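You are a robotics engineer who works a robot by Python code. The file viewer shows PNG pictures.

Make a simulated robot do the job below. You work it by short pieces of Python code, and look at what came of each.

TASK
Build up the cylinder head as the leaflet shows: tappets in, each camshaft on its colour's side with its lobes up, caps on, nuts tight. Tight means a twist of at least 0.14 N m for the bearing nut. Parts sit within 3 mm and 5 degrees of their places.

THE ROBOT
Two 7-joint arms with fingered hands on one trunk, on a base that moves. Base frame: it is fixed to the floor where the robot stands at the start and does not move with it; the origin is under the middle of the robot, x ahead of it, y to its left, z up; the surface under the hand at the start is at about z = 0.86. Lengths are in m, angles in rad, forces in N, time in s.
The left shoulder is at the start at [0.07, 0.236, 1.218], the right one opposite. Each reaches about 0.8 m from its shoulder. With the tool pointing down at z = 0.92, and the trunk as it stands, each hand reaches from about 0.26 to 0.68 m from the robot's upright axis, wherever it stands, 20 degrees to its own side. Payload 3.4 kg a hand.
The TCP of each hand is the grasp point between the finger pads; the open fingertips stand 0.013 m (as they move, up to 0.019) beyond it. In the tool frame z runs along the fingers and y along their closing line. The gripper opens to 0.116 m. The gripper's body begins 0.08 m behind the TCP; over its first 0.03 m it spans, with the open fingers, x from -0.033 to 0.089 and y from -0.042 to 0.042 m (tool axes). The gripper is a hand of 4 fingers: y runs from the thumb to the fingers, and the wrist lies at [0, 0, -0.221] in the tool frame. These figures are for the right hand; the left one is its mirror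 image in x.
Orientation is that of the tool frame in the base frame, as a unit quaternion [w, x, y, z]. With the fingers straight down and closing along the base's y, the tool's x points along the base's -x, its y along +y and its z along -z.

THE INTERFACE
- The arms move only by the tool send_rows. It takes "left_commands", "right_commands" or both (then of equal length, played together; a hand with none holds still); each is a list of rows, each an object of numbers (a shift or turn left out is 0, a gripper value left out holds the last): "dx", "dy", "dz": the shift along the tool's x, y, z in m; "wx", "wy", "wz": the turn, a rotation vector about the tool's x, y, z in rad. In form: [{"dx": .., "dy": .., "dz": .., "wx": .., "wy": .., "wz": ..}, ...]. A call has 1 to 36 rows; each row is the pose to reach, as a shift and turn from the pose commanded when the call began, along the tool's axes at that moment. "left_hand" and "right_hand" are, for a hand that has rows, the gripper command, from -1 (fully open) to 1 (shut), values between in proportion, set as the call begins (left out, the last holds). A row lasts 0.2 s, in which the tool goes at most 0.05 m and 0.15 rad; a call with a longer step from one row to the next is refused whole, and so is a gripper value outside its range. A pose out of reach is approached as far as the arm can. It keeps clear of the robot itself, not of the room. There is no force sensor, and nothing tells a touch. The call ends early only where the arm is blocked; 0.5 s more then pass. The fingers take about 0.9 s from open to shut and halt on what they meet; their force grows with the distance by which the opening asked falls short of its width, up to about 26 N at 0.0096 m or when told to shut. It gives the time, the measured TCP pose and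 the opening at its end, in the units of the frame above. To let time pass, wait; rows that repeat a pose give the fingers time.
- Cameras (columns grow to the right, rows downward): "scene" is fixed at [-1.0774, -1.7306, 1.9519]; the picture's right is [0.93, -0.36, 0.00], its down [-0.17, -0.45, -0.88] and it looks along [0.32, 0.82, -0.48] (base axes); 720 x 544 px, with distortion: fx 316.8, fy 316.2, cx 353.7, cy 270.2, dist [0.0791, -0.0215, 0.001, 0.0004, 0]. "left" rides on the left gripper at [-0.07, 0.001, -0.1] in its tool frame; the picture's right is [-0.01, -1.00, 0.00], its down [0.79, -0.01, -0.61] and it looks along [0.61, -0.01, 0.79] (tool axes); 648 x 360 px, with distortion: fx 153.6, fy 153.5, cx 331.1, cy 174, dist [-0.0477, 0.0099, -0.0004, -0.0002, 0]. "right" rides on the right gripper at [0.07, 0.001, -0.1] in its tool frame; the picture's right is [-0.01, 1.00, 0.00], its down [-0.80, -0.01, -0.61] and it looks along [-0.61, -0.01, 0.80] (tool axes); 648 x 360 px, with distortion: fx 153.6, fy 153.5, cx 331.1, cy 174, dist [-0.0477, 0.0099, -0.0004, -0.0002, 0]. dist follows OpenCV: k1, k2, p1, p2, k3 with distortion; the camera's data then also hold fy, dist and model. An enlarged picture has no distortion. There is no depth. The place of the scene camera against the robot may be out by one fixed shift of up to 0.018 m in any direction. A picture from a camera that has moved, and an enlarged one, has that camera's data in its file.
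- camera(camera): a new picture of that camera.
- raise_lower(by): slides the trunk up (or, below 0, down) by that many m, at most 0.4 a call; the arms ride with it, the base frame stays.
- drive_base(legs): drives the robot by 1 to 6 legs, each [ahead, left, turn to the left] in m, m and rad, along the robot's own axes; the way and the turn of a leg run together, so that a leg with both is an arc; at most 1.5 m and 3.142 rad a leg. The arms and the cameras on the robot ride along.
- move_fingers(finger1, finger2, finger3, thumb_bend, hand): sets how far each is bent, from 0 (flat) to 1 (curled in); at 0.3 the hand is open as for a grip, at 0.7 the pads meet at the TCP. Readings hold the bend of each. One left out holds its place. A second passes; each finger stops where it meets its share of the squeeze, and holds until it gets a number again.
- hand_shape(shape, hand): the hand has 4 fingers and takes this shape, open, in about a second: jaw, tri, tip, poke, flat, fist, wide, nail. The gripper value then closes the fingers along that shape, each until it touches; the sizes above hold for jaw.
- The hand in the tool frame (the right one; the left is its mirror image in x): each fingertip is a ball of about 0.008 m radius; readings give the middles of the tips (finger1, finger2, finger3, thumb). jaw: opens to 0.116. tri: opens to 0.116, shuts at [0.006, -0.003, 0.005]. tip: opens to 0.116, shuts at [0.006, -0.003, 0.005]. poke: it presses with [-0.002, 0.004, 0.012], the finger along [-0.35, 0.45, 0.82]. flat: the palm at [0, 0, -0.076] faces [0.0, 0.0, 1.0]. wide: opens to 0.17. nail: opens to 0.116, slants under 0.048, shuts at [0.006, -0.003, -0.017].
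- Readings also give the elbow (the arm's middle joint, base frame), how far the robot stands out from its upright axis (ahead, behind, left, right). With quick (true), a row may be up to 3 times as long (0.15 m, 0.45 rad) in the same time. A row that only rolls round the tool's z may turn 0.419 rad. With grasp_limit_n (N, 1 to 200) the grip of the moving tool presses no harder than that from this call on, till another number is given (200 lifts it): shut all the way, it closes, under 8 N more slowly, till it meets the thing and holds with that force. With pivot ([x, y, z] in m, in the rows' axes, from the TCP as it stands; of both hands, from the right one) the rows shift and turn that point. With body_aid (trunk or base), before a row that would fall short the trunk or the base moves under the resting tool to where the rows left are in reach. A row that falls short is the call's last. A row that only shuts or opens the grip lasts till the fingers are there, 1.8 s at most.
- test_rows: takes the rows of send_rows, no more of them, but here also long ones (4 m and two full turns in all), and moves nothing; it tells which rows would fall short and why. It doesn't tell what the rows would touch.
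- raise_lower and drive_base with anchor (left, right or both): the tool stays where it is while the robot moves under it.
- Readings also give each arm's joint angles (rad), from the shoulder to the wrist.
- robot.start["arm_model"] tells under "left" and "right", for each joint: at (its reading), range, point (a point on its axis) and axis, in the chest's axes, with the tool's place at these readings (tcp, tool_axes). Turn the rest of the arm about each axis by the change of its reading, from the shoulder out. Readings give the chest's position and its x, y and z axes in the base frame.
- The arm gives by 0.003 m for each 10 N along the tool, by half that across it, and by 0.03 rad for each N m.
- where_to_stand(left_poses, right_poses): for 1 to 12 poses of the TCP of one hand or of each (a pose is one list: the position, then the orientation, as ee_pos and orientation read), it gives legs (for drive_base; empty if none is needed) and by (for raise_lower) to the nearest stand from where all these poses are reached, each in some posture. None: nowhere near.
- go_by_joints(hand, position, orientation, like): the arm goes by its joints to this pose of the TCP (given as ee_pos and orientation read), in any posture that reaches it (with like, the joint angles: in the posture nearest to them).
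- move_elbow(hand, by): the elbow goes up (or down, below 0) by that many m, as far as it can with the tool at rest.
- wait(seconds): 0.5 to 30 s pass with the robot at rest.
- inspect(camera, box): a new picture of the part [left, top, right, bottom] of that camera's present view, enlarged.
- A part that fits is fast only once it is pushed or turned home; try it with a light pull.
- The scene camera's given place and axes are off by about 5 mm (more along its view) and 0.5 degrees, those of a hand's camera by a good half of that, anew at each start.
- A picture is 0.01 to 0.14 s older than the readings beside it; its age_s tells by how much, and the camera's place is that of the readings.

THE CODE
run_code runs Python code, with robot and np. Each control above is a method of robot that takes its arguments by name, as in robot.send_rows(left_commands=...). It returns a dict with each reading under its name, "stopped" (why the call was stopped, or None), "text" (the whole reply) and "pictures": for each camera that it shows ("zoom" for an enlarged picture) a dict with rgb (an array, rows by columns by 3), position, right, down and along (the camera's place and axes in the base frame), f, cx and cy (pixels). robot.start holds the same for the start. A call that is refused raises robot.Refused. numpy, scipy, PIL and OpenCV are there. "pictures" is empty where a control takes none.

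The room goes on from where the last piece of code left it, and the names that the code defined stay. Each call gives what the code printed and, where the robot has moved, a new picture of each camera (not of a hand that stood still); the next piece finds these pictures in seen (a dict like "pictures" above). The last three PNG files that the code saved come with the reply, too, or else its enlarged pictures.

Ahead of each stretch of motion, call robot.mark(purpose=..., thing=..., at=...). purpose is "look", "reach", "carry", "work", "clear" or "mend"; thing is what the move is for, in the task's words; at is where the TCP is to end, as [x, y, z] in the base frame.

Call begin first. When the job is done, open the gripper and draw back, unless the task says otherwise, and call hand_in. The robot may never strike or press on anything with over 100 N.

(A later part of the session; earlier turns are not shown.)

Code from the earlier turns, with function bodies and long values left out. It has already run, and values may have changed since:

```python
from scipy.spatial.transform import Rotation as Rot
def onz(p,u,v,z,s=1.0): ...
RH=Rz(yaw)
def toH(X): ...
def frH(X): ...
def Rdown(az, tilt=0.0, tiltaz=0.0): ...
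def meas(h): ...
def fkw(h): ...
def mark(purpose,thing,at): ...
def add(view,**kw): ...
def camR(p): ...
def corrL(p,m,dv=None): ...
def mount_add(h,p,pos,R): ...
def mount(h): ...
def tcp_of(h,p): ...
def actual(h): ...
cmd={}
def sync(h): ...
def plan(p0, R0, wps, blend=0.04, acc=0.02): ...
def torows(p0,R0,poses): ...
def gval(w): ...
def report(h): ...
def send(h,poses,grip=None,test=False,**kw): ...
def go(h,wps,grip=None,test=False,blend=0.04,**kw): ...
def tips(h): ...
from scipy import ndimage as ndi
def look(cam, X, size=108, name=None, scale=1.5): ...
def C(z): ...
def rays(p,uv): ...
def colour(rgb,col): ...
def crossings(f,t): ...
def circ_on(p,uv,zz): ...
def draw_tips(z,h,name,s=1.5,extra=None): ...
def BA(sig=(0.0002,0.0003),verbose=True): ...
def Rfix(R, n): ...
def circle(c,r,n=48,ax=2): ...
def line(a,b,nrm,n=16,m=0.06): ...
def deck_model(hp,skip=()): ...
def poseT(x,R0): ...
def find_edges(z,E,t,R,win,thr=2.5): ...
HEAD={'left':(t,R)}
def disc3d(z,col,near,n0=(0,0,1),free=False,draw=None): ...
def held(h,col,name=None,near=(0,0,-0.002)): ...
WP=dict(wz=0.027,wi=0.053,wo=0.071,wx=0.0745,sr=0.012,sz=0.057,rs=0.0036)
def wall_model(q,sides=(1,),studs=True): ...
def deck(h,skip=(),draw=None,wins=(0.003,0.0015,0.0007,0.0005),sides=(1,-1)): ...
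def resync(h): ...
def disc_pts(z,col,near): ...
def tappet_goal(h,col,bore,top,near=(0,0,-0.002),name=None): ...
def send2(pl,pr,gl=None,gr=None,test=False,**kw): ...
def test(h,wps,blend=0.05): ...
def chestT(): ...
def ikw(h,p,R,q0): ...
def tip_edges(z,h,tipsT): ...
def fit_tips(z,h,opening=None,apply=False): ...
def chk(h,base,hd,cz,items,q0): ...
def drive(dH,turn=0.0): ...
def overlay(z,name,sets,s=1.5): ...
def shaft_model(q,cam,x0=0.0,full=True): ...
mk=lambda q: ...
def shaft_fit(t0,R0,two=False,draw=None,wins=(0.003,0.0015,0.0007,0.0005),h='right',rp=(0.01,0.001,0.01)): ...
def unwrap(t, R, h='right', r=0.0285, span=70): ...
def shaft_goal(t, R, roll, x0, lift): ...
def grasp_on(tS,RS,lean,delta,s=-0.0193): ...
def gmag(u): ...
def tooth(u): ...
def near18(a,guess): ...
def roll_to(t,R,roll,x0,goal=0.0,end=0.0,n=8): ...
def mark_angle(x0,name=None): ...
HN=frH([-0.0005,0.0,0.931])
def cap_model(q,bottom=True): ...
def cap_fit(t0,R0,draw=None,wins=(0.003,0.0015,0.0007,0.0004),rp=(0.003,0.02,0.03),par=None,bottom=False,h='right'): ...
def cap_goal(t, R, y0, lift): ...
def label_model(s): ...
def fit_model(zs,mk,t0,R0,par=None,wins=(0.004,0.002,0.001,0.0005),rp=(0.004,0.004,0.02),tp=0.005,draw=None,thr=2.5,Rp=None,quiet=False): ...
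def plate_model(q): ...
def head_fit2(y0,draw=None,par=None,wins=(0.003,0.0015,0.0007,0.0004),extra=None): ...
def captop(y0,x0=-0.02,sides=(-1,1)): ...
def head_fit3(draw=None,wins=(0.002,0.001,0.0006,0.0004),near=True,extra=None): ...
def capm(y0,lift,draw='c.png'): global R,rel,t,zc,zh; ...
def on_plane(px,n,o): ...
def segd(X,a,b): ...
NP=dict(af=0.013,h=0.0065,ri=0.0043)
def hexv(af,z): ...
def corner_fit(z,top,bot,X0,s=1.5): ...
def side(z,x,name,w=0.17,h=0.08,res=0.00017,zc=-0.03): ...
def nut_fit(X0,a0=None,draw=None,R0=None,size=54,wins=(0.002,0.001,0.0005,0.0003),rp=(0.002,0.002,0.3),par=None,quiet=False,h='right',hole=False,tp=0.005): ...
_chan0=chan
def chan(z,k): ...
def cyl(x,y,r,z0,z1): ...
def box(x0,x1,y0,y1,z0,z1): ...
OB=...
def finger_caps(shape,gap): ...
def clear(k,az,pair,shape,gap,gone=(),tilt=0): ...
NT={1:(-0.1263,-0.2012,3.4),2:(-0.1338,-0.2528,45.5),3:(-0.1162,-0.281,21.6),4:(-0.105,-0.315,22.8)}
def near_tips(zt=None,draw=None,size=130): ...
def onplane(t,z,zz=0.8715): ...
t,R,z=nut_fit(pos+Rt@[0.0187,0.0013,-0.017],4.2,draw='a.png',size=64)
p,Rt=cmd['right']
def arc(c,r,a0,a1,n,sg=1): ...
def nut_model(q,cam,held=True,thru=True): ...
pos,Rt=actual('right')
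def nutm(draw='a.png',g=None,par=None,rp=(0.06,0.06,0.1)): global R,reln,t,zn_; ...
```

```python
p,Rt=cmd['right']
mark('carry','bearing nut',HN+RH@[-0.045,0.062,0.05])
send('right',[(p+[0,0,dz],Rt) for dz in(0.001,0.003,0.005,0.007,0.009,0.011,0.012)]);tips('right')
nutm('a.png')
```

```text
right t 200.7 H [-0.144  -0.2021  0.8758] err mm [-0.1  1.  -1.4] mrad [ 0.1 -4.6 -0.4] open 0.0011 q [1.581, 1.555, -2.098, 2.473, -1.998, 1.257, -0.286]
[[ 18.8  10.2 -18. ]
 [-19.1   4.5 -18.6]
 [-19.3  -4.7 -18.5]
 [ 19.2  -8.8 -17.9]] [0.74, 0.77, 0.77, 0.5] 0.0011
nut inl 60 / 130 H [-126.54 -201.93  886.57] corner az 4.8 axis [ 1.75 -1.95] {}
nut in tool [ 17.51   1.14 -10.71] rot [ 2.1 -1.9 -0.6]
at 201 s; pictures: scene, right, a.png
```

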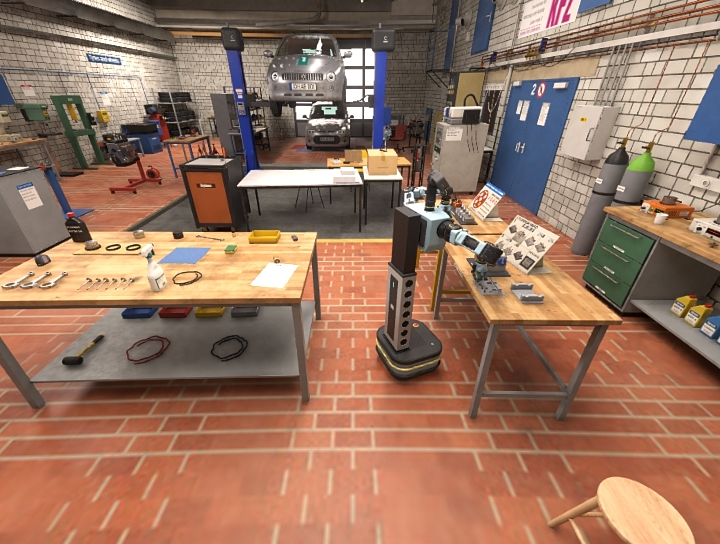

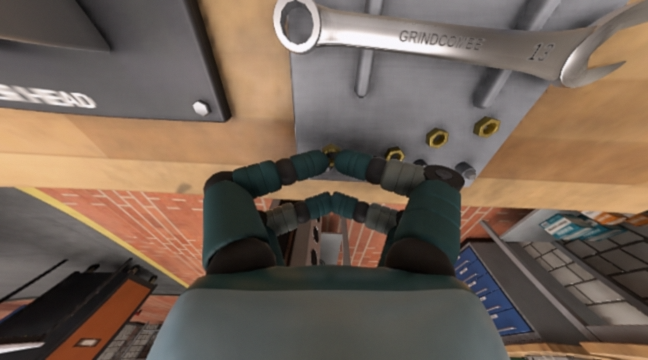

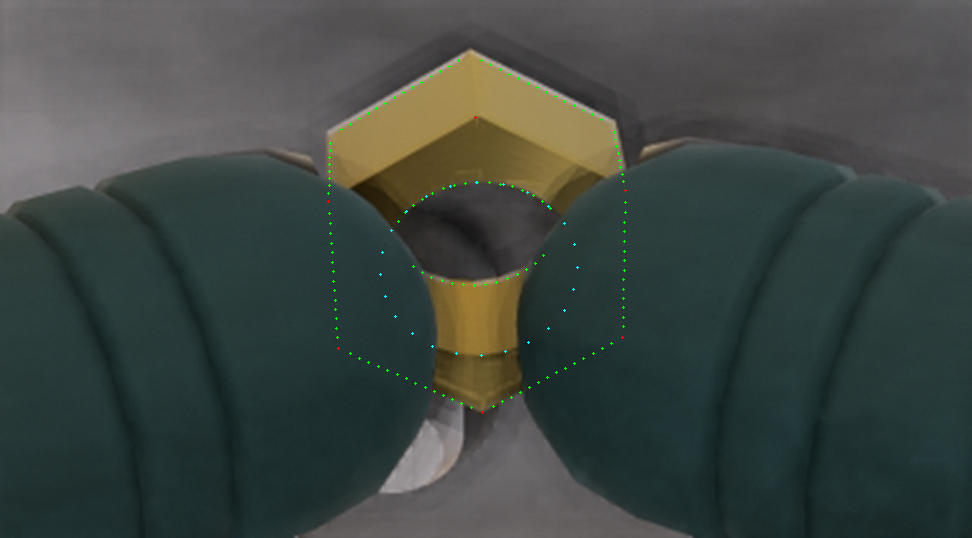

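```python
_chan1=chan
def chan(z,k):
    if k=='chroma':
        cache=z.setdefault('_c',{})
        if k not in cache:
            a=ndi.gaussian_filter(z['rgb'].astype(float),(0.5,0.5,0));cache[k]=-60*ndi.gaussian_filter(np.clip((a[...,0]-a[...,2]-14)/16,0,1),0.8)
        return cache[k]
    return _chan0(z,k)
nutm('a.png',par={'ri':0.0044});nutm('a.png')
def stud(sx,sy): return np.array([sx*0.064,sy*0.062,WP['sz']])
def nut_goal(S,lift,az,level=True,th=None,Rh=None):
    # hand pose with the nut's underside `lift` above the stud tip
    th,Rh=HEAD['right'] if th is None else (th,Rh)
    Rg=Rh@RH.T@Rdown(az)
    if level:
        a=Rg@reln[1][:,2];Rg=Rot.from_rotvec(level*np.cross(a,Rh[:,2])).as_matrix()@Rg
    return th+Rh@(S+[0,0,lift])-Rg@(reln[0]-reln[1][:,2]*NP['h']),Rg
HEAD['right']=(HN.copy(),RH.copy());p,Rt=sync('right')
S=stud(-1,1);pg,Rg=nut_goal(S,0.016,160,level=0)
wp=[(p+[0,0,0.04],Rdown(15),0.02,0.14),(frH([-0.13,-0.165,1.0]),Rdown(55),0.035,0.14),(frH([-0.085,-0.02,1.02]),Rdown(120),0.04,0.14),(pg,Rg,0.025,0.14)]
if test('right',wp,0.03):
    go('right',wp,blend=0.03);tips('right');nutm('a.png')
    zz=look('right',HN+RH@[-0.03,0.02,0.05],420,'b.png');zz=look('right',HN+RH@S,108,'c.png')
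```

```text
nut inl 68 / 130 H [-126.15 -201.91  887.22] corner az 4.3 axis [ 0.52 -2.3 ] {'ri': np.float64(0.004397321137603311)}
nut in tool [ 17.9    1.16 -11.36] rot [ 2.3 -0.6 -0.1]
nut inl 67 / 130 H [-126.27 -201.92  886.99] corner az 4.3 axis [ 0.77 -2.19] {}
nut in tool [ 17.78   1.15 -11.13] rot [ 2.3 -0.9 -0.1]
23 right hand would fall short: row 3, 4, 5, 6 (row 3: joint 4 at its end (1 is at the shoulder); short by 0.008 m and 0.035 rad; another posture of the arm reaches the last pose; with body_aid the robot looks for a place from which the rows are in reach)
at 201 s; pictures: scene, a.png
```

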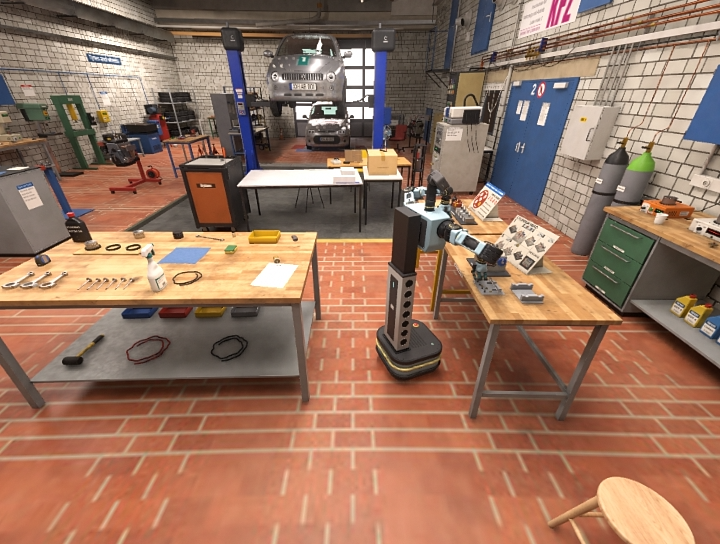

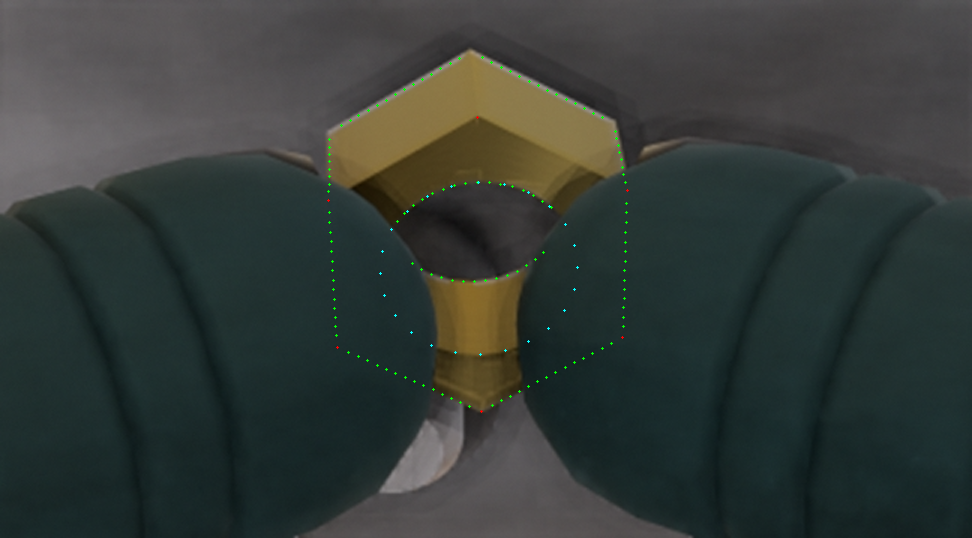

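```python
wp=[(p+RH@[0.018,0.008,0.035],Rdown(15),0.02,0.14),(frH([-0.095,-0.165,1.0]),Rdown(55),0.035,0.14),(frH([-0.07,-0.02,1.02]),Rdown(120),0.04,0.14),(pg,Rg,0.025,0.14)]
if test('right',wp,0.03):
    go('right',wp,blend=0.03);tips('right');nutm('a.png')
    zz=look('right',HN+RH@[-0.03,0.02,0.05],420,'b.png');zz=look('right',HN+RH@S,108,'c.png')
```

```text
23 every row is in reach
right t 206.4 H [-0.0485  0.0527  0.9993] err mm [-0.3 -2.4  0.6] mrad [-0.9  1.2 -0.1] open 0.0 q [1.728, 0.527, -1.737, 1.716, -1.447, 1.468, -2.822]
[[ 18.7  -2.1 -29.4]
 [-19.1   4.5 -18.6]
 [-18.8  -4.8 -17.5]
 [ 19.7  -7.  -17. ]] [0.85, 0.77, 0.77, 0.54] 0.0
nut inl 1 / 130 H [ -65.17   60.47 1010.1 ] corner az 39.3 axis [ 0.16 -0.09] {}
nut in tool [ 18.32   1.54 -10.83] rot [-0.1  0.1  0.7]
at 206 s; pictures: scene, right, a.png, b.png, c.png
```

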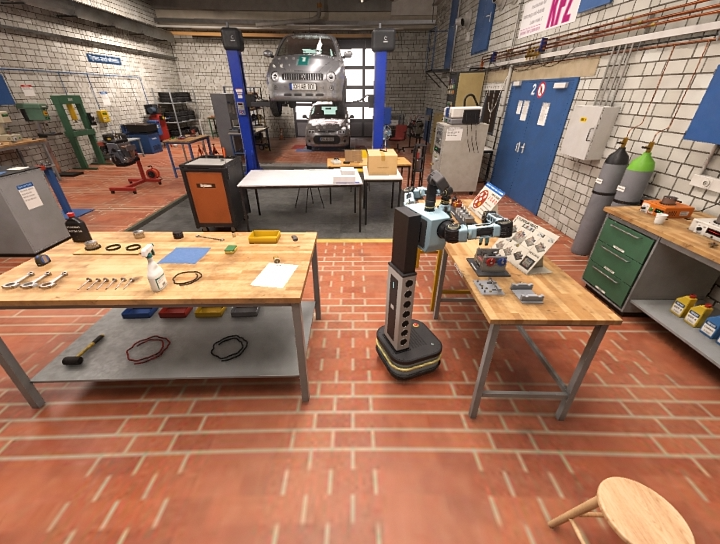

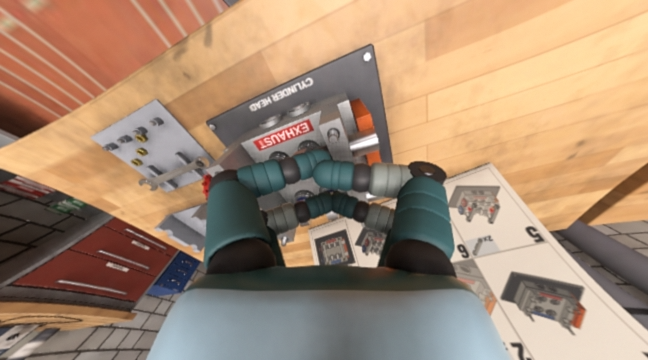

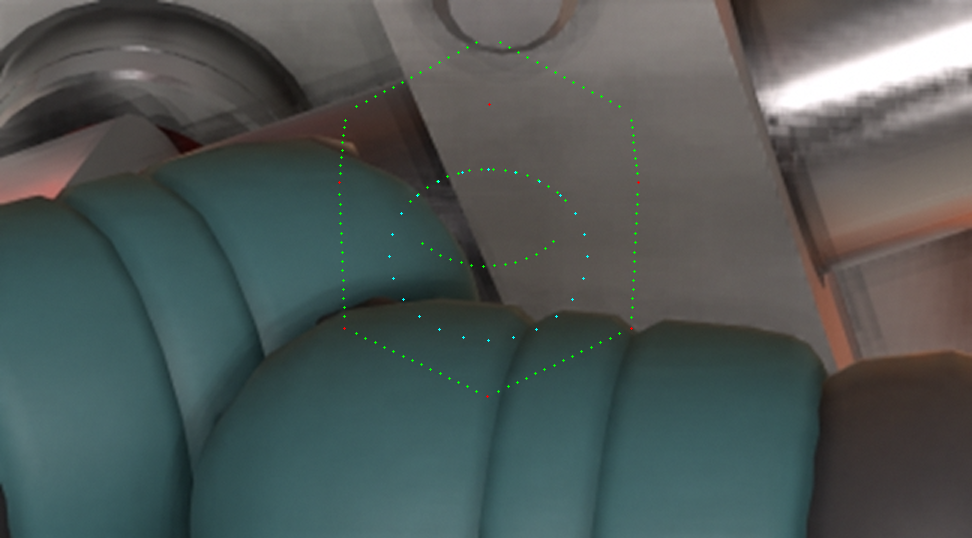

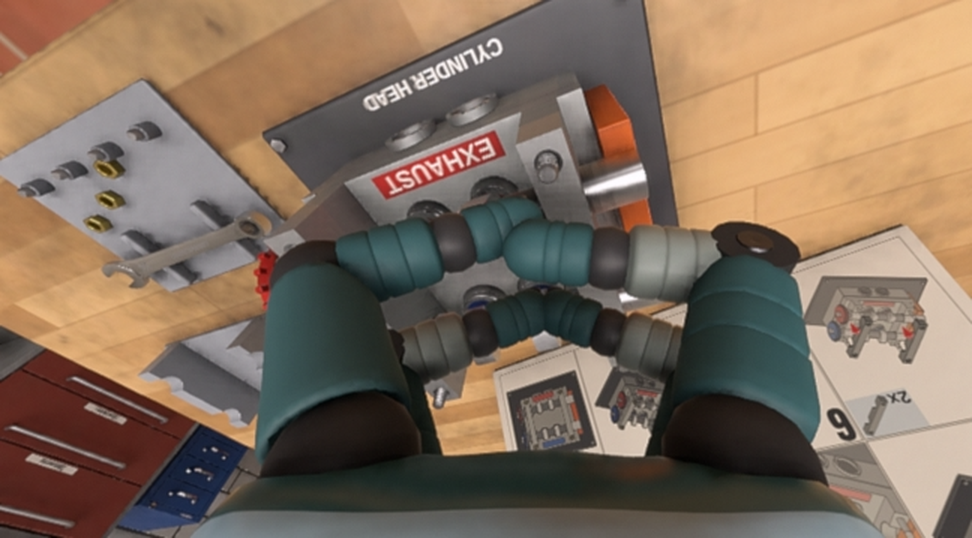

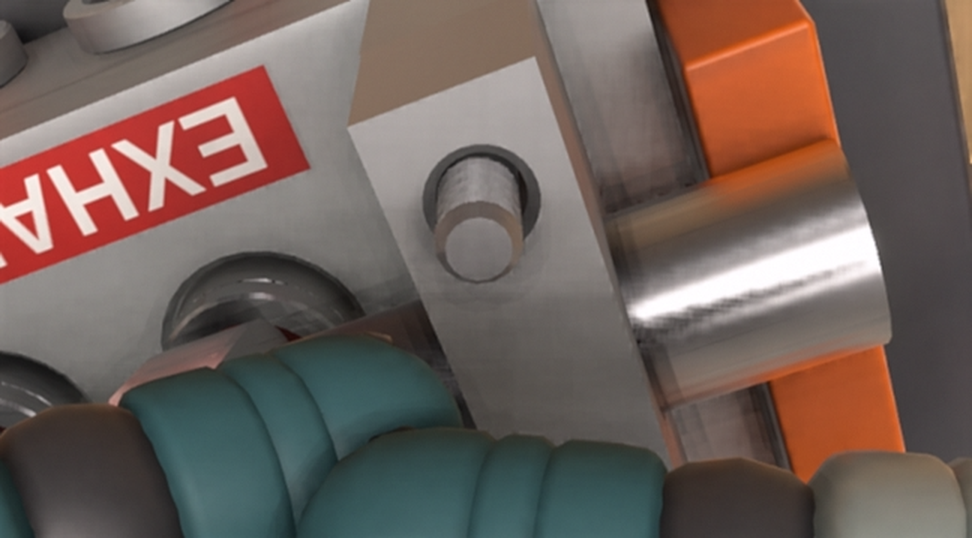

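```python
z1=look('scene',frH([-0.03,-0.1,0.88]),90,'a.png',1.6)
z2=look('scene',frH([-0.2,-0.15,0.0]),150,'b.png',1.6)
z3=look('left',frH([-0.1,-0.1,0.87]),200,'c.png',1.6)
```

```text
at 206 s; pictures: a.png, b.png, c.png
```

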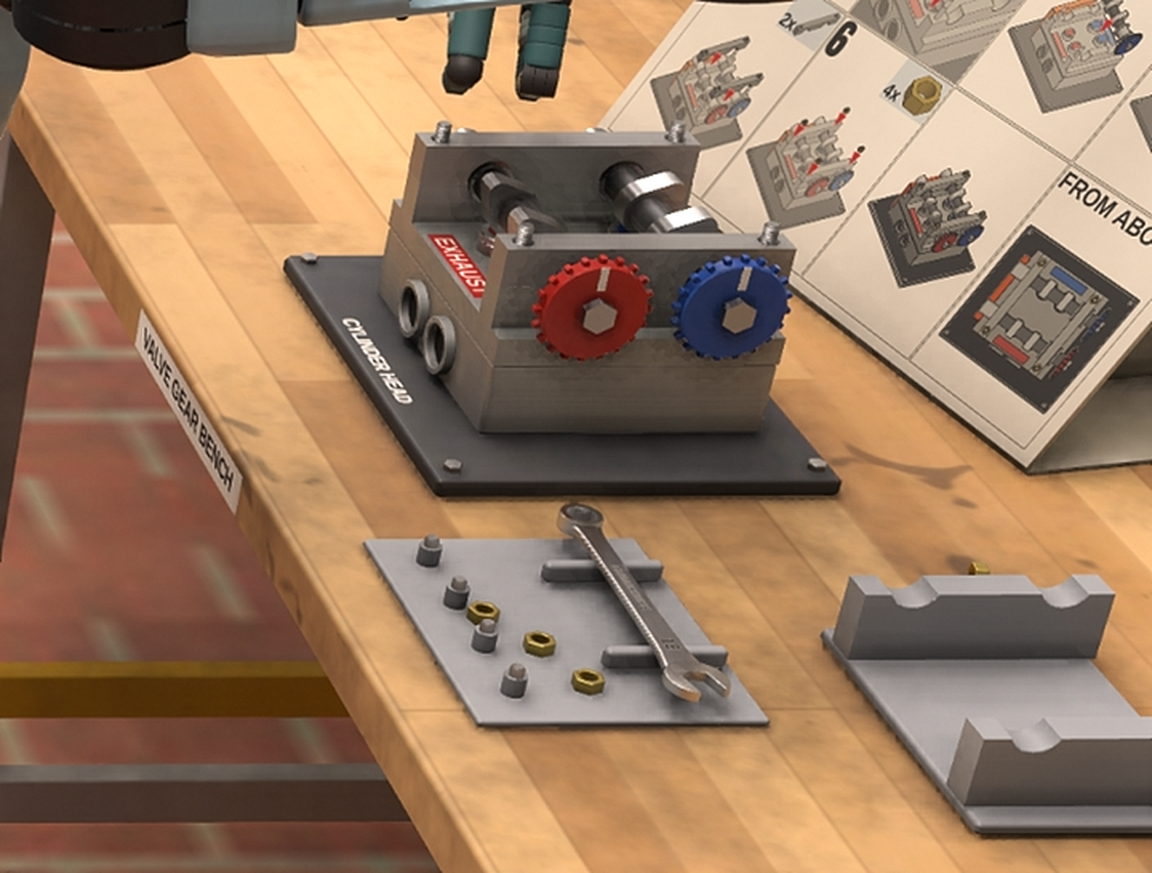

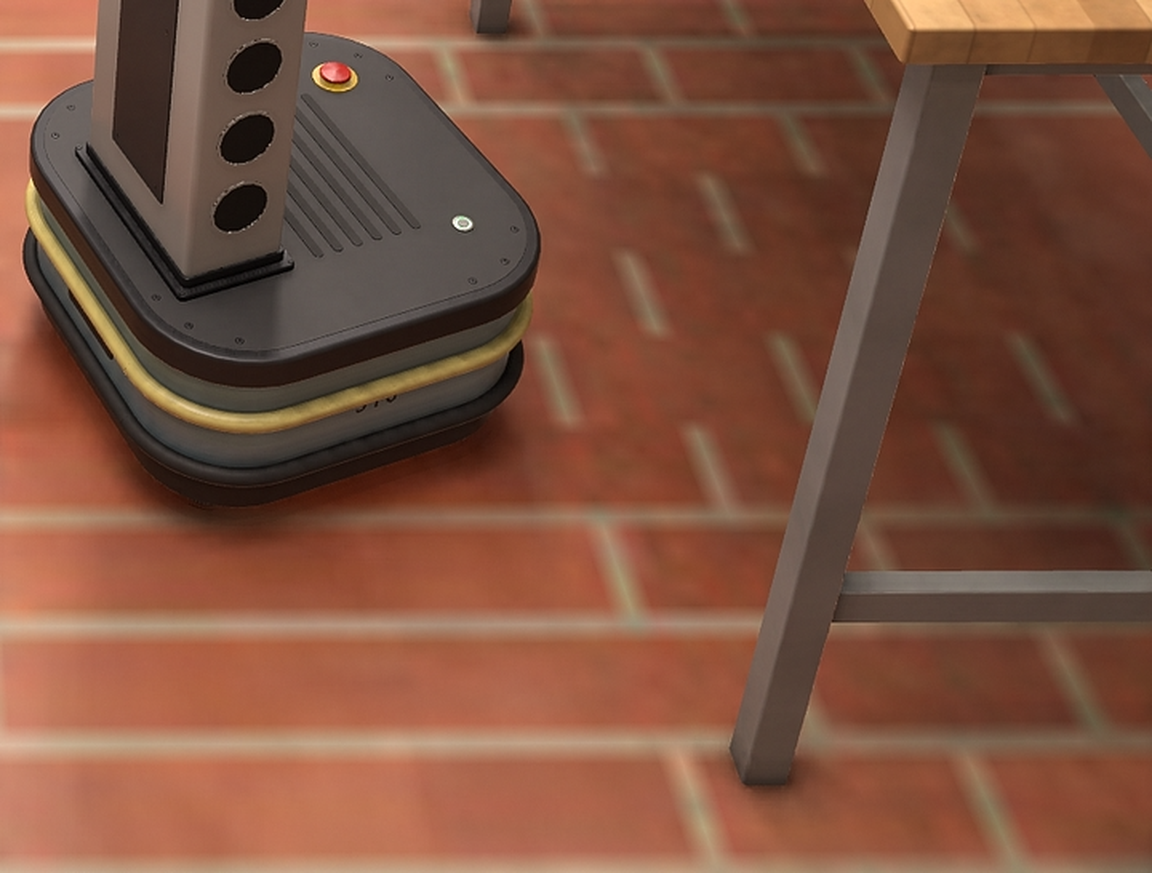

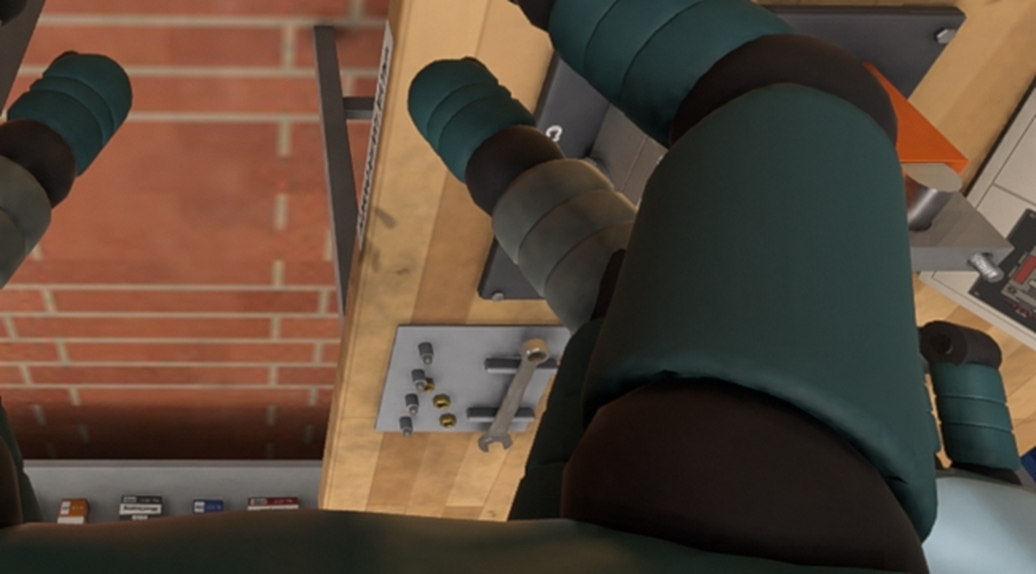

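```python
p=C(z1);X=onz(p,980,570,0.868,1.6);print(toH(X))
z2=look('scene',X,26,'a.png',1.3)
z3=look('right',X,108,'b.png')
z4=look('left',X,108,'c.png')
```

```text
[ 0.1319 -0.2116  0.868 ]
at 206 s; pictures: a.png, b.png, c.png
```

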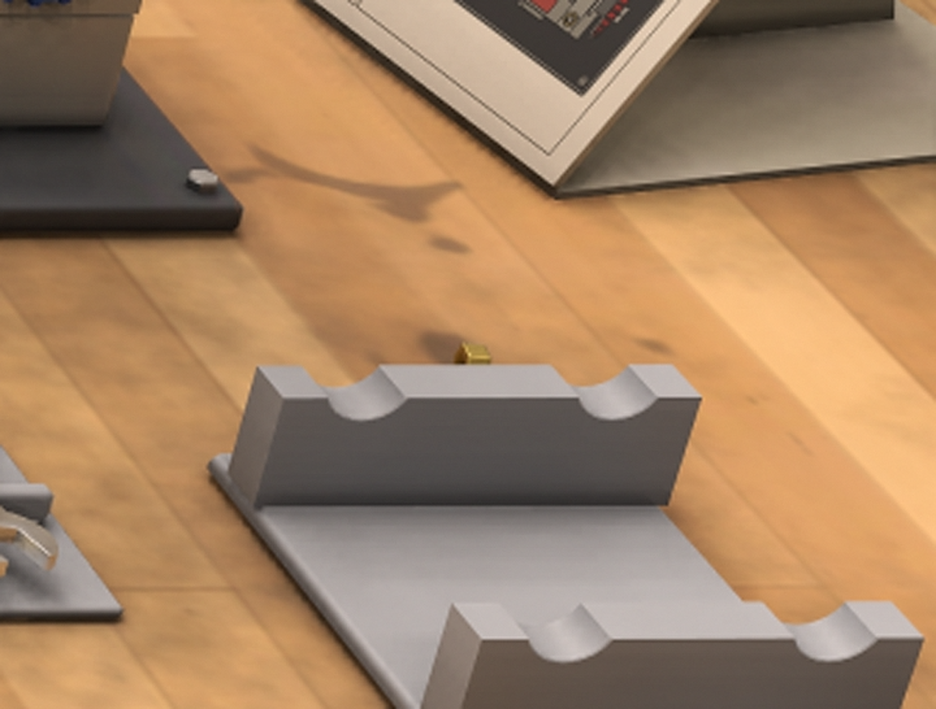

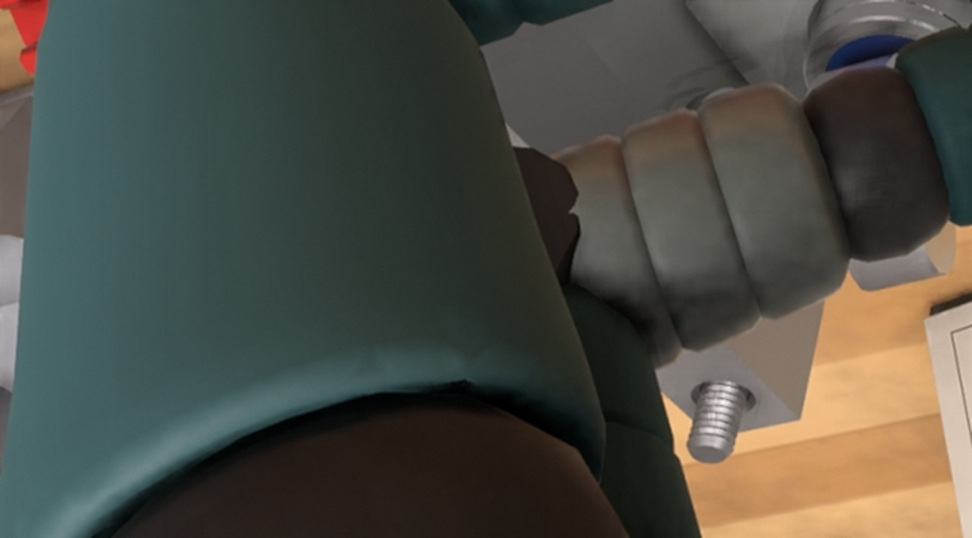

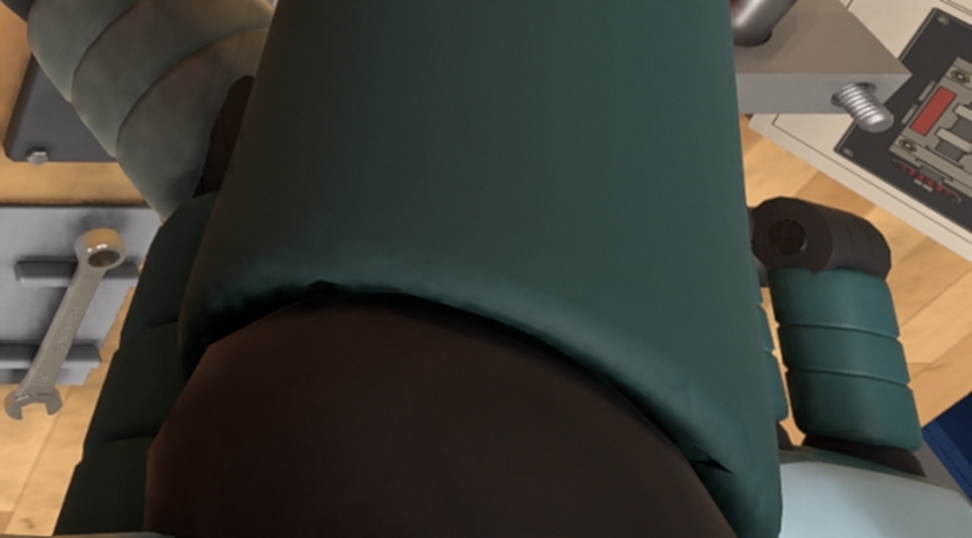

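```python
def clear(k,az,gap=0.020,dz=0.004,gone=(1,),dx0=0.0):
    x,y,_=NT[k];R_=RH.T@Rdown(az);ob=dict(OB);out=[]
    for j in NT:
        if j!=k and j not in gone: ob['n%d'%j]=cyl(NT[j][0],NT[j][1],0.0075,0.866,0.8715)
    for g_ in(gap,0.004):
      for dx in(0,-0.038):
        for s in(1,-1):
            Q=[np.array([x,y,0.8715+dz+hh])+R_@[dx+dx0,s*yy,0] for yy,hh,r in finger_caps('nail',g_)]
            for nm,X in ob.items(): out.append((min(segd(X,Q[0],Q[1])-0.0085,segd(X,Q[1],Q[2])-0.0095),nm))
    return min(out)
for k,gone in((2,(1,)),(3,(1,)),(3,(1,2)),(4,(1,)),(4,(1,2,3))):
    o=[]
    for az in range(-180,180,3):
        dl=(az-NT[k][2]+30)%60-30
        if abs(dl)<22:
            c,nm=clear(k,az,gone=gone,dz=0.005)
            if c>0: o.append(f'{az}({dl:+.0f}):{c*1000:.1f}{nm}')
    print(k,gone,' '.join(o))
```

```text
2 (1,) -93(-18):0.2peg2 -90(-16):0.7peg2 -87(-12):1.2peg2 -84(-10):1.7peg2 -81(-6):2.2peg2 -78(-4):2.7peg2 -75(-0):2.8peg1 -72(+2):2.1peg1 -69(+6):1.7peg1 -66(+8):1.0peg1
3 (1,) 0(-22):1.1peg3 3(-19):0.3peg4
3 (1, 2) -60(-22):1.0peg2 0(-22):1.1peg3 3(-19):0.3peg4
4 (1,) 
4 (1, 2, 3)
at 206 s; pictures: none, as the robot has not moved
```

```python
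TIP=np.array([0.0188,0.0010,-0.0176])
def pick_pose(n,az,dz,tilt=0.0):
    Rn=Rdown(az)@Rot.from_rotvec([0,np.radians(tilt),0]).as_matrix();return n+[0,0,dz]-Rn@TIP,Rn
p,Rt=cmd['right'];n=frH([NT[2][0]+0.001,NT[2][1],0.8715]);azp=-75.5
g,Rn=pick_pose(n,azp,0.021)
wp=[(frH([-0.07,-0.02,1.025]),Rdown(110),0.04,0.25),(frH([-0.105,-0.17,1.0]),Rdown(10),0.045,0.25),(g+RH@[0.012,0.01,0.04],Rn,0.04,0.25),(g,None,0.015)]
if test('right',wp+[(g-[0,0,0.02],None)],0.03):
    mark('reach','bearing nut',g-[0,0,0.017])
    go('right',wp,blend=0.03,grip=gval(0.020),quick=True,grasp_limit_n=5);tips('right')
    pos,Rt=actual('right')
    t,R,z=nut_fit(n,NT[2][2],draw='a.png');print('nut in tool',Rt.T@(t-pos)*1000,Rt.T@(onplane(t,z)-pos)*1000)
    T_=near_tips(-0.0176,'b.png')
```

```text
25 right hand would fall short: row 16, 17, 18, 19, 20, 21, 22, 23, 24, 25 (row 16: joint 7 at its end (1 is at the shoulder); short by 0.009 m and 3.002 rad; another posture of the arm reaches the last pose; with body_aid the robot looks for a place from which the rows are in reach)
at 206 s; pictures: scene
```

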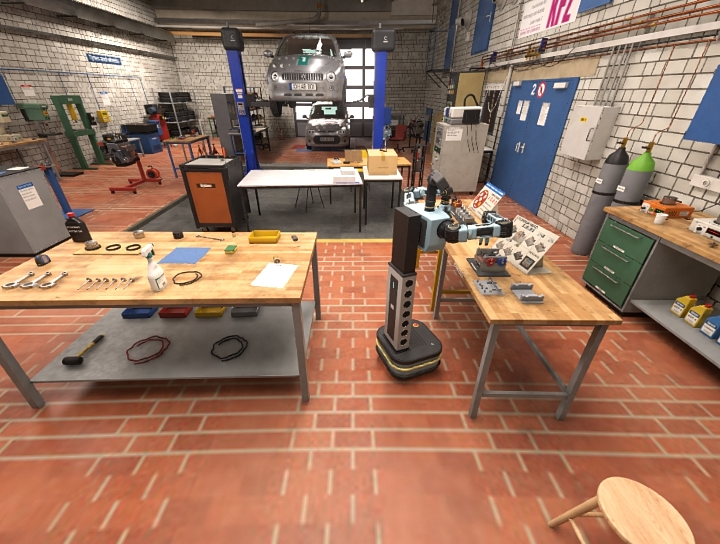

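```python
def torows(p0,R0,poses):
    rows=[];prev=np.zeros(3)
    for p,R in poses:
        d=R0.T@(p-p0);w=Rot.from_matrix(R0.T@R).as_rotvec();m=np.linalg.norm(w)
        if m>1e-6: w=min([w*(1+k*2*np.pi/m) for k in(0,-1,1)],key=lambda v:np.linalg.norm(v-prev))
        prev=w;rows.append(dict(zip(('dx','dy','dz','wx','wy','wz'),[round(float(v),6) for v in np.r_[d,w]])))
    return rows
if test('right',wp+[(g-[0,0,0.02],None)],0.03):
    mark('reach','bearing nut',g-[0,0,0.017])
    go('right',wp,blend=0.03,grip=gval(0.020),quick=True,grasp_limit_n=5);tips('right')
    pos,Rt=actual('right')
    t,R,z=nut_fit(n,NT[2][2],draw='a.png');print('nut in tool',Rt.T@(t-pos)*1000,Rt.T@(onplane(t,z)-pos)*1000)
    T_=near_tips(-0.0176,'b.png')
```

```text
25 every row is in reach
right t 212.3 H [-0.1342 -0.235   0.8752] err mm [ 2.4 -0.7  0.3] mrad [ 0.9  2.1 -1.8] open 0.0194 q [1.513, 1.689, -2.016, 2.452, -1.967, 1.253, 0.942]
[[ 19.   17.9 -16.7]
 [-19.6  17.7 -16.7]
 [-19.  -17.9 -16.4]
 [ 18.6 -17.7 -17.1]] [0.68, 0.68, 0.68, 0.48] 0.0194
nut inl 88 / 130 H [-131.36 -253.22  870.71] corner az 45.2 axis [ 0.01 -0.05] {}
nut in tool [18.3495  1.8009  4.4864] [18.7513  1.7968  3.6946]
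near tips seen [[18.46, 18.94, -17.6, 7.92], [18.65, -17.52, -17.6, 7.89]]
at 212 s; pictures: scene, right, a.png, b.png
```

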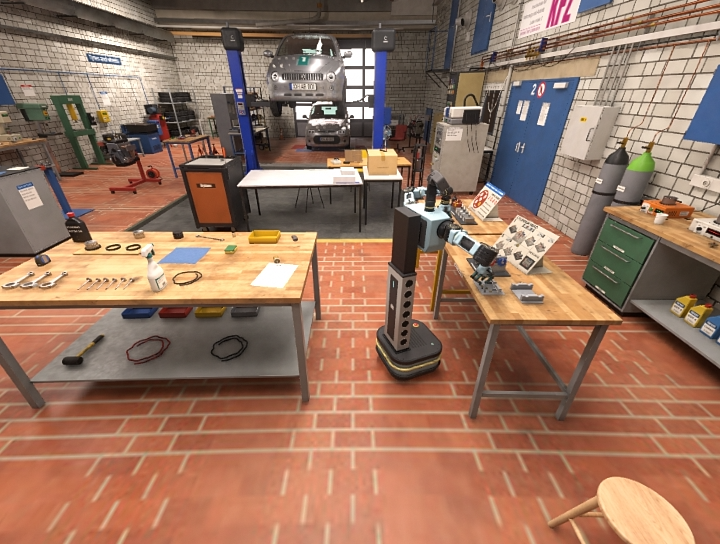

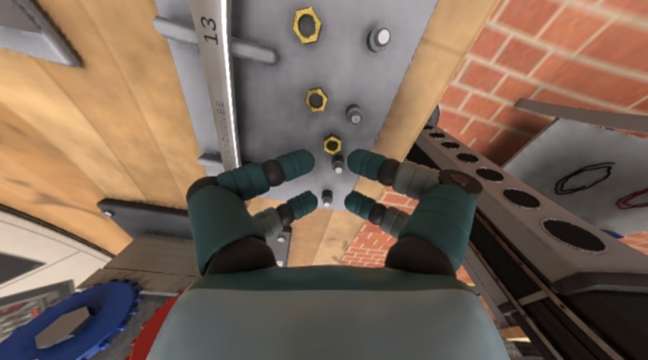

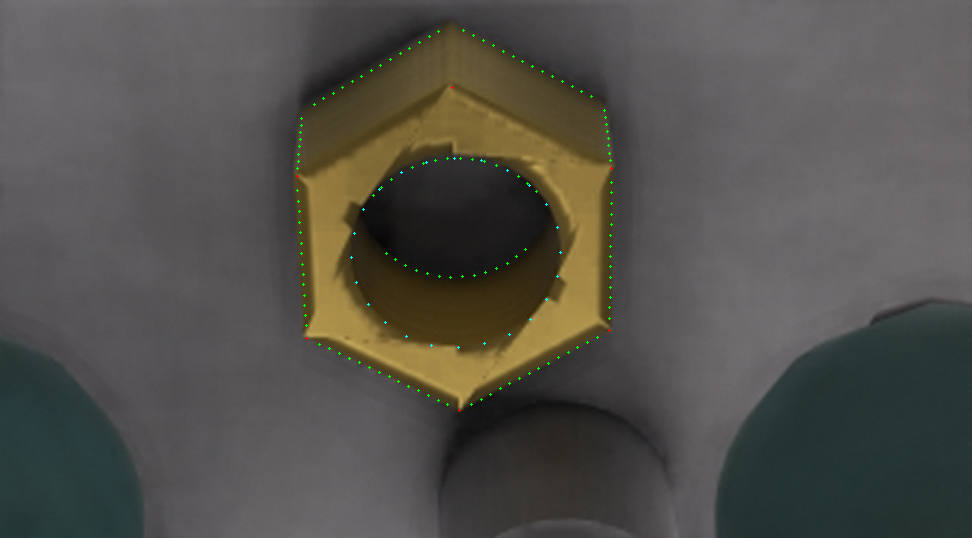

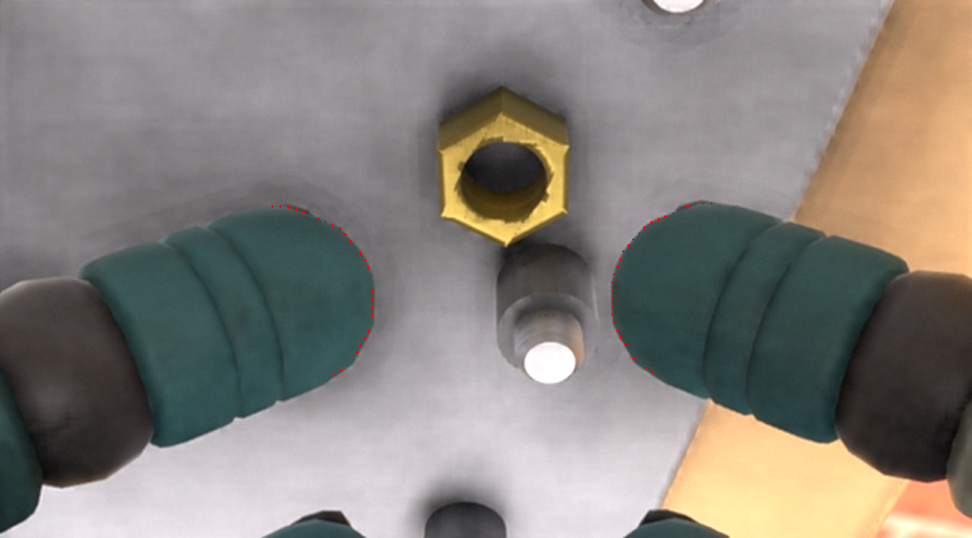

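```python
TIP=np.array([0.0186,0.0007,-0.0176])
pos,Rt=sync('right');nw=(t+onplane(t,z))/2
g,Rn=pick_pose(nw,-74.8,0.004)
send('right',[(g+[0,0,dz],Rn) for dz in(0.013,0.007,0.002,0)]);tips('right')
pos,Rt=actual('right')
t,R,z=nut_fit(nw,45.2,draw='a.png',size=64);print('nut in tool',Rt.T@(t-pos)*1000,Rt.T@(onplane(t,z)-pos)*1000)
T_=near_tips(-0.0176,'b.png')
```

```text
right t 213.6 H [-0.1361 -0.2362  0.8576] err mm [-0.6 -0.9  0.1] mrad [ 1.8  1.  -3.2] open 0.0194 q [1.473, 1.656, -2.046, 2.419, -2.016, 1.196, 0.955]
[[ 19.   17.9 -16.7]
 [-19.6  17.7 -16.7]
 [-19.  -17.9 -16.4]
 [ 18.6 -17.7 -17.1]] [0.68, 0.68, 0.68, 0.48] 0.0194
nut inl 67 / 130 H [-132.11 -253.57  871.14] corner az 45.1 axis [ 0.01 -0.04] {}
nut in tool [ 17.7639   0.6684 -13.6081] [ 17.9871   0.6708 -13.9677]
near tips seen [[18.58, 18.98, -17.6, 8.01], [18.77, -17.59, -17.6, 7.98]]
at 214 s; pictures: scene, right, a.png, b.png
```

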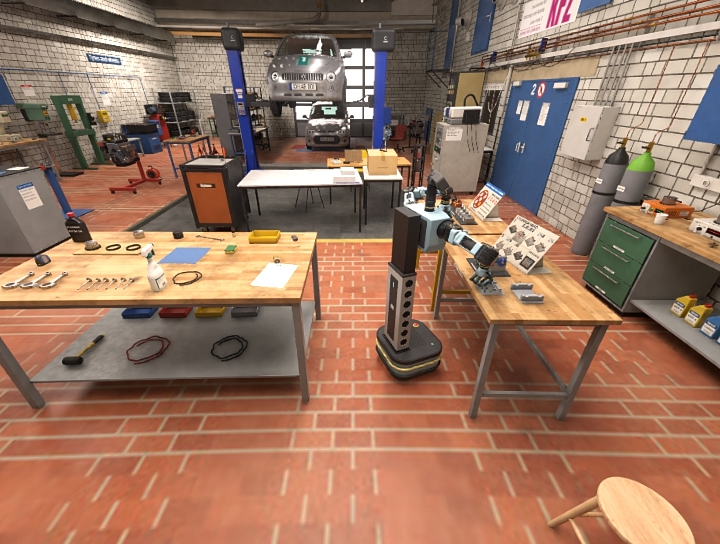

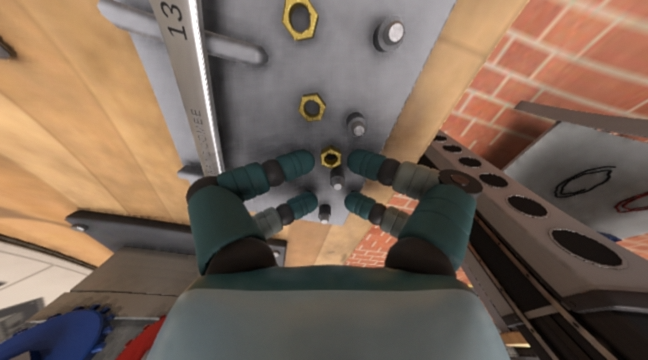

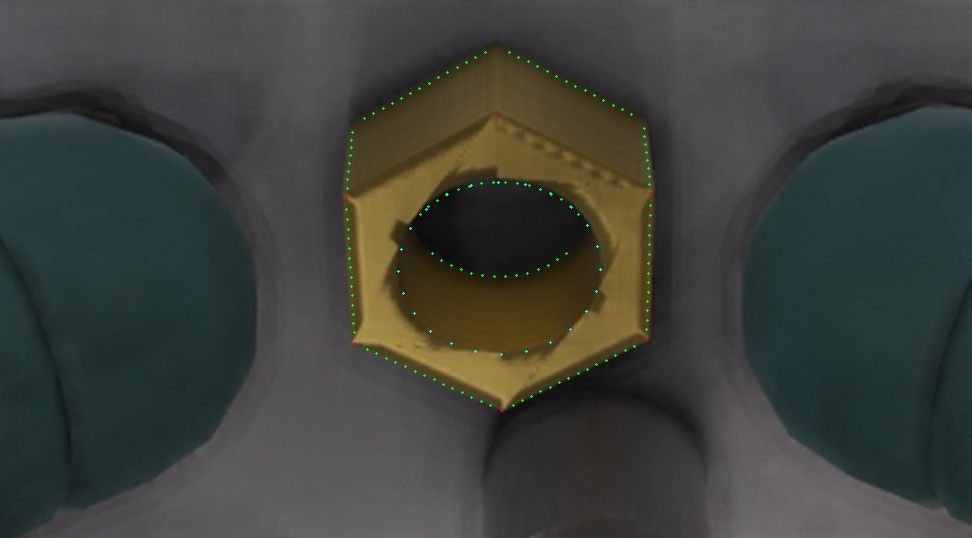

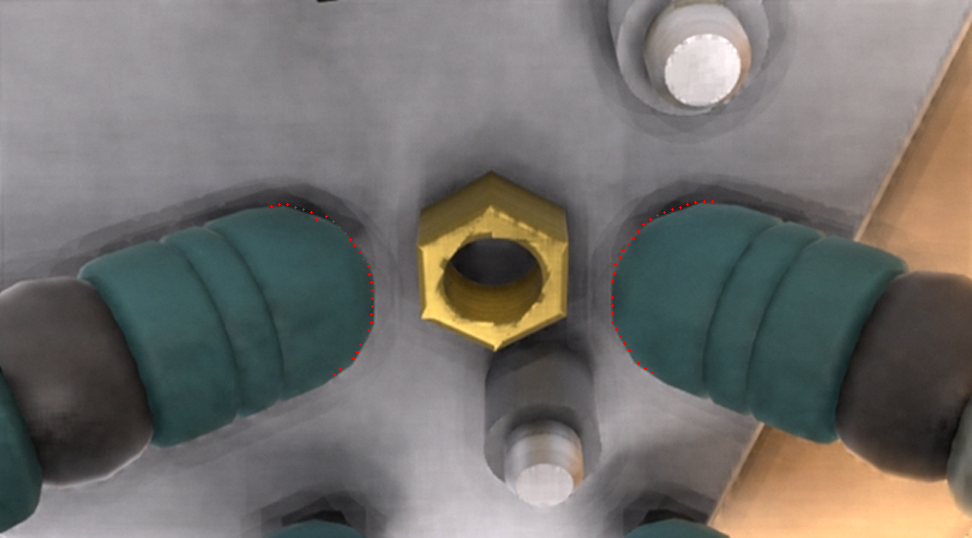

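```python
p,Rt=cmd['right']
send('right',[(p,Rt)],grip=1.0,grasp_limit_n=5);tips('right')
mark('carry','bearing nut',HN+RH@[-0.045,0.062,0.05])
send('right',[(p+[0,0,dz/1000],Rt) for dz in(1.5,2.5,3.2,3.8,4.4,5.0,5.6,6.2,6.8,7.6,9,11)]);tips('right')
nutm('a.png',g=(0.018,0.0008,-0.0105))
pos,Rt=actual('right');z2=look('right',pos+Rt@[0.01,0,-0.014],130,'b.png')
```

```text
right t 214.9 H [-0.1362 -0.2362  0.8575] err mm [-0.7 -0.9  0. ] mrad [ 1.4  1.  -3.3] open 0.0048 q [1.473, 1.656, -2.046, 2.419, -2.016, 1.197, 0.955]
[[ 18.7  12.5 -17.7]
 [-19.    6.8 -18.2]
 [-19.2  -6.9 -18.1]
 [ 18.6 -11.4 -17.5]] [0.73, 0.76, 0.76, 0.48] 0.0048
right t 217.7 H [-0.1363 -0.2357  0.8689] err mm [-0.7 -0.4  0.4] mrad [ 1.7  1.  -1.7] open 0.002 q [1.487, 1.676, -2.019, 2.44, -1.988, 1.229, 0.944]
[[ 19.   10.4 -17.6]
 [-18.2   5.8 -18.2]
 [-18.6  -6.  -18.7]
 [ 18.9  -9.  -18.5]] [0.74, 0.76, 0.76, 0.5] 0.002
nut inl 59 / 130 H [-132.44 -253.48  880.03] corner az 44.9 axis [-0.6 -0.1] {}
nut in tool [ 18.12   0.95 -11.19] rot [0.6 0.2 0.2]
at 218 s; pictures: scene, right, a.png, b.png
```

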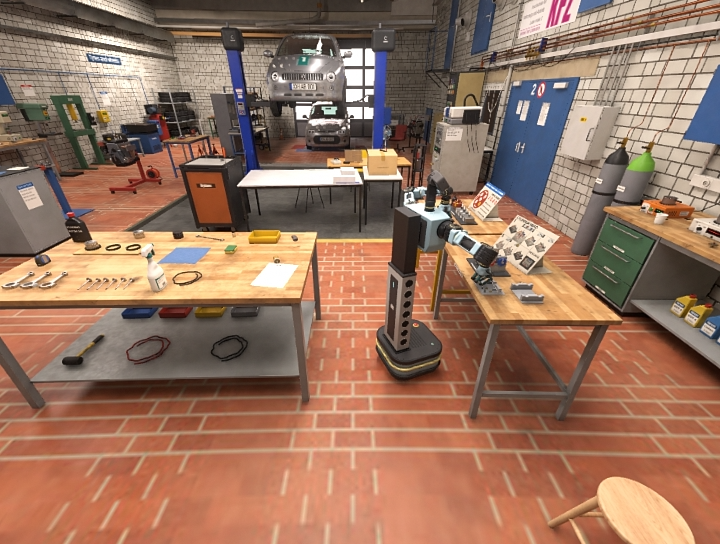

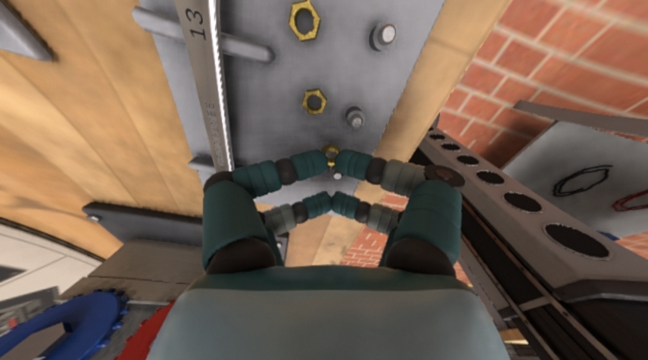

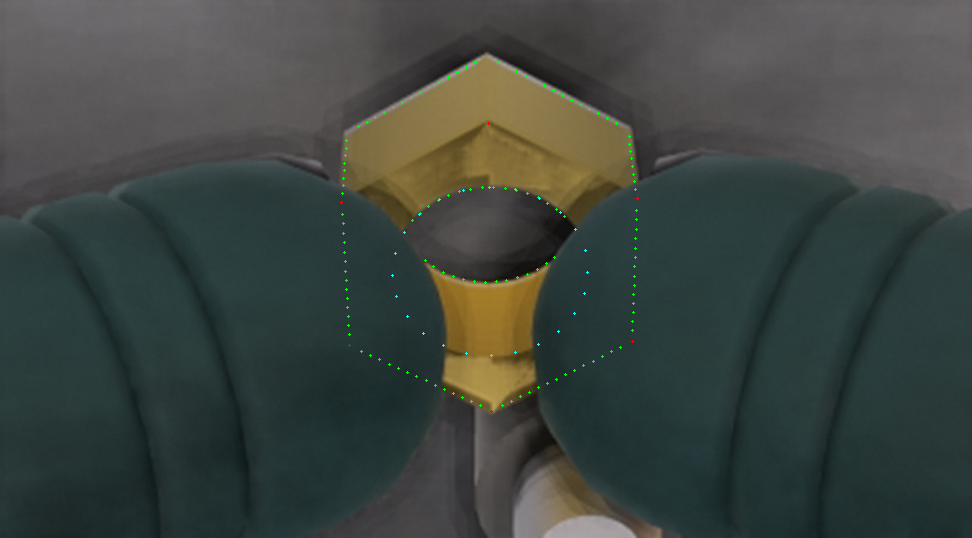

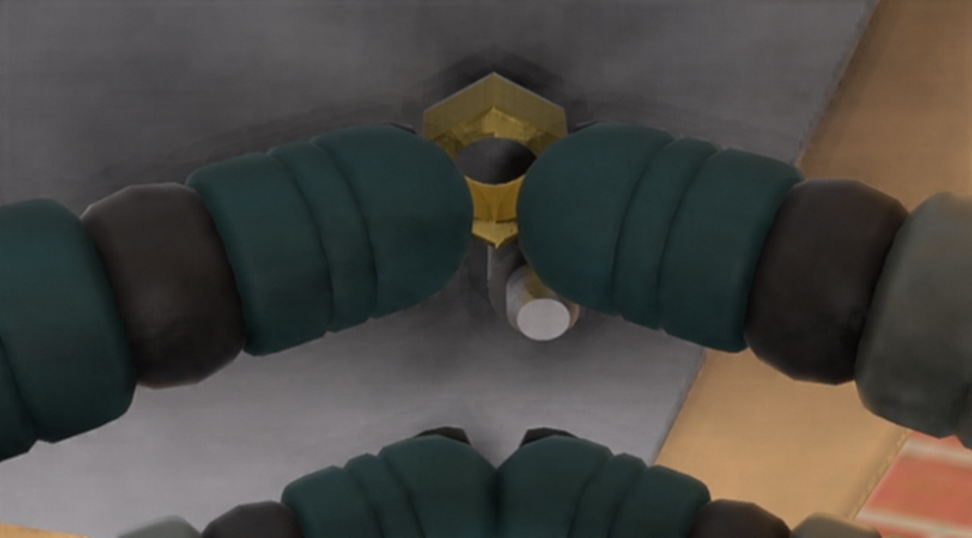

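```python
HEAD['right']=(HN.copy(),RH.copy());p,Rt=sync('right')
S=stud(-1,1);pg,Rg=nut_goal(S,0.014,20,level=0)
wp=[(p+RH@[0.002,0,0.014],None,0.01,0.1),(p+RH@[0.022,0.012,0.05],Rdown(-65),0.025,0.1),(frH([-0.095,-0.165,1.0]),Rdown(-40),0.03,0.1),(frH([-0.085,-0.02,1.015]),Rdown(0),0.035,0.1),(pg,Rg,0.025,0.1)]
ps=plan(*cmd['right'],wp,0.03,acc=0.008)
r=send('right',ps,test=True)
if 'every row' in r['text']:
    send('right',ps);tips('right');nutm('a.png')
    zz=look('right',HN+RH@[-0.03,0.02,0.05],420,'b.png');zz=look('right',HN+RH@S,108,'c.png')
```

```text
22 every row is in reach
right fingertips at the last pose, as now bent (base frame): [[0.468, -0.169, 1.015], [0.43, -0.165, 1.014], [0.43, -0.153, 1.014], [0.468, -0.15, 1.015]]
right t 222.7 H [-0.0851  0.0573  0.9959] err mm [-3.3  0.7 -0.7] mrad [ 1.5 -1.1  4.3] open 0.0021 q [1.688, 0.532, -1.677, 1.841, -1.491, 1.496, -0.253]
[[ 19.   10.4 -17.6]
 [-18.2   5.8 -18.2]
 [-18.6  -6.  -18.7]
 [ 19.1  -9.7 -18.3]] [0.74, 0.76, 0.76, 0.5] 0.0021
nut inl 24 / 130 H [ -67.56   63.13 1006.92] corner az 18.5 axis [ 2.5  -0.54] {}
nut in tool [ 18.5    0.62 -10.97] rot [ 1.3 -2.3  1.8]
at 223 s; pictures: scene, right, a.png, b.png, c.png
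```

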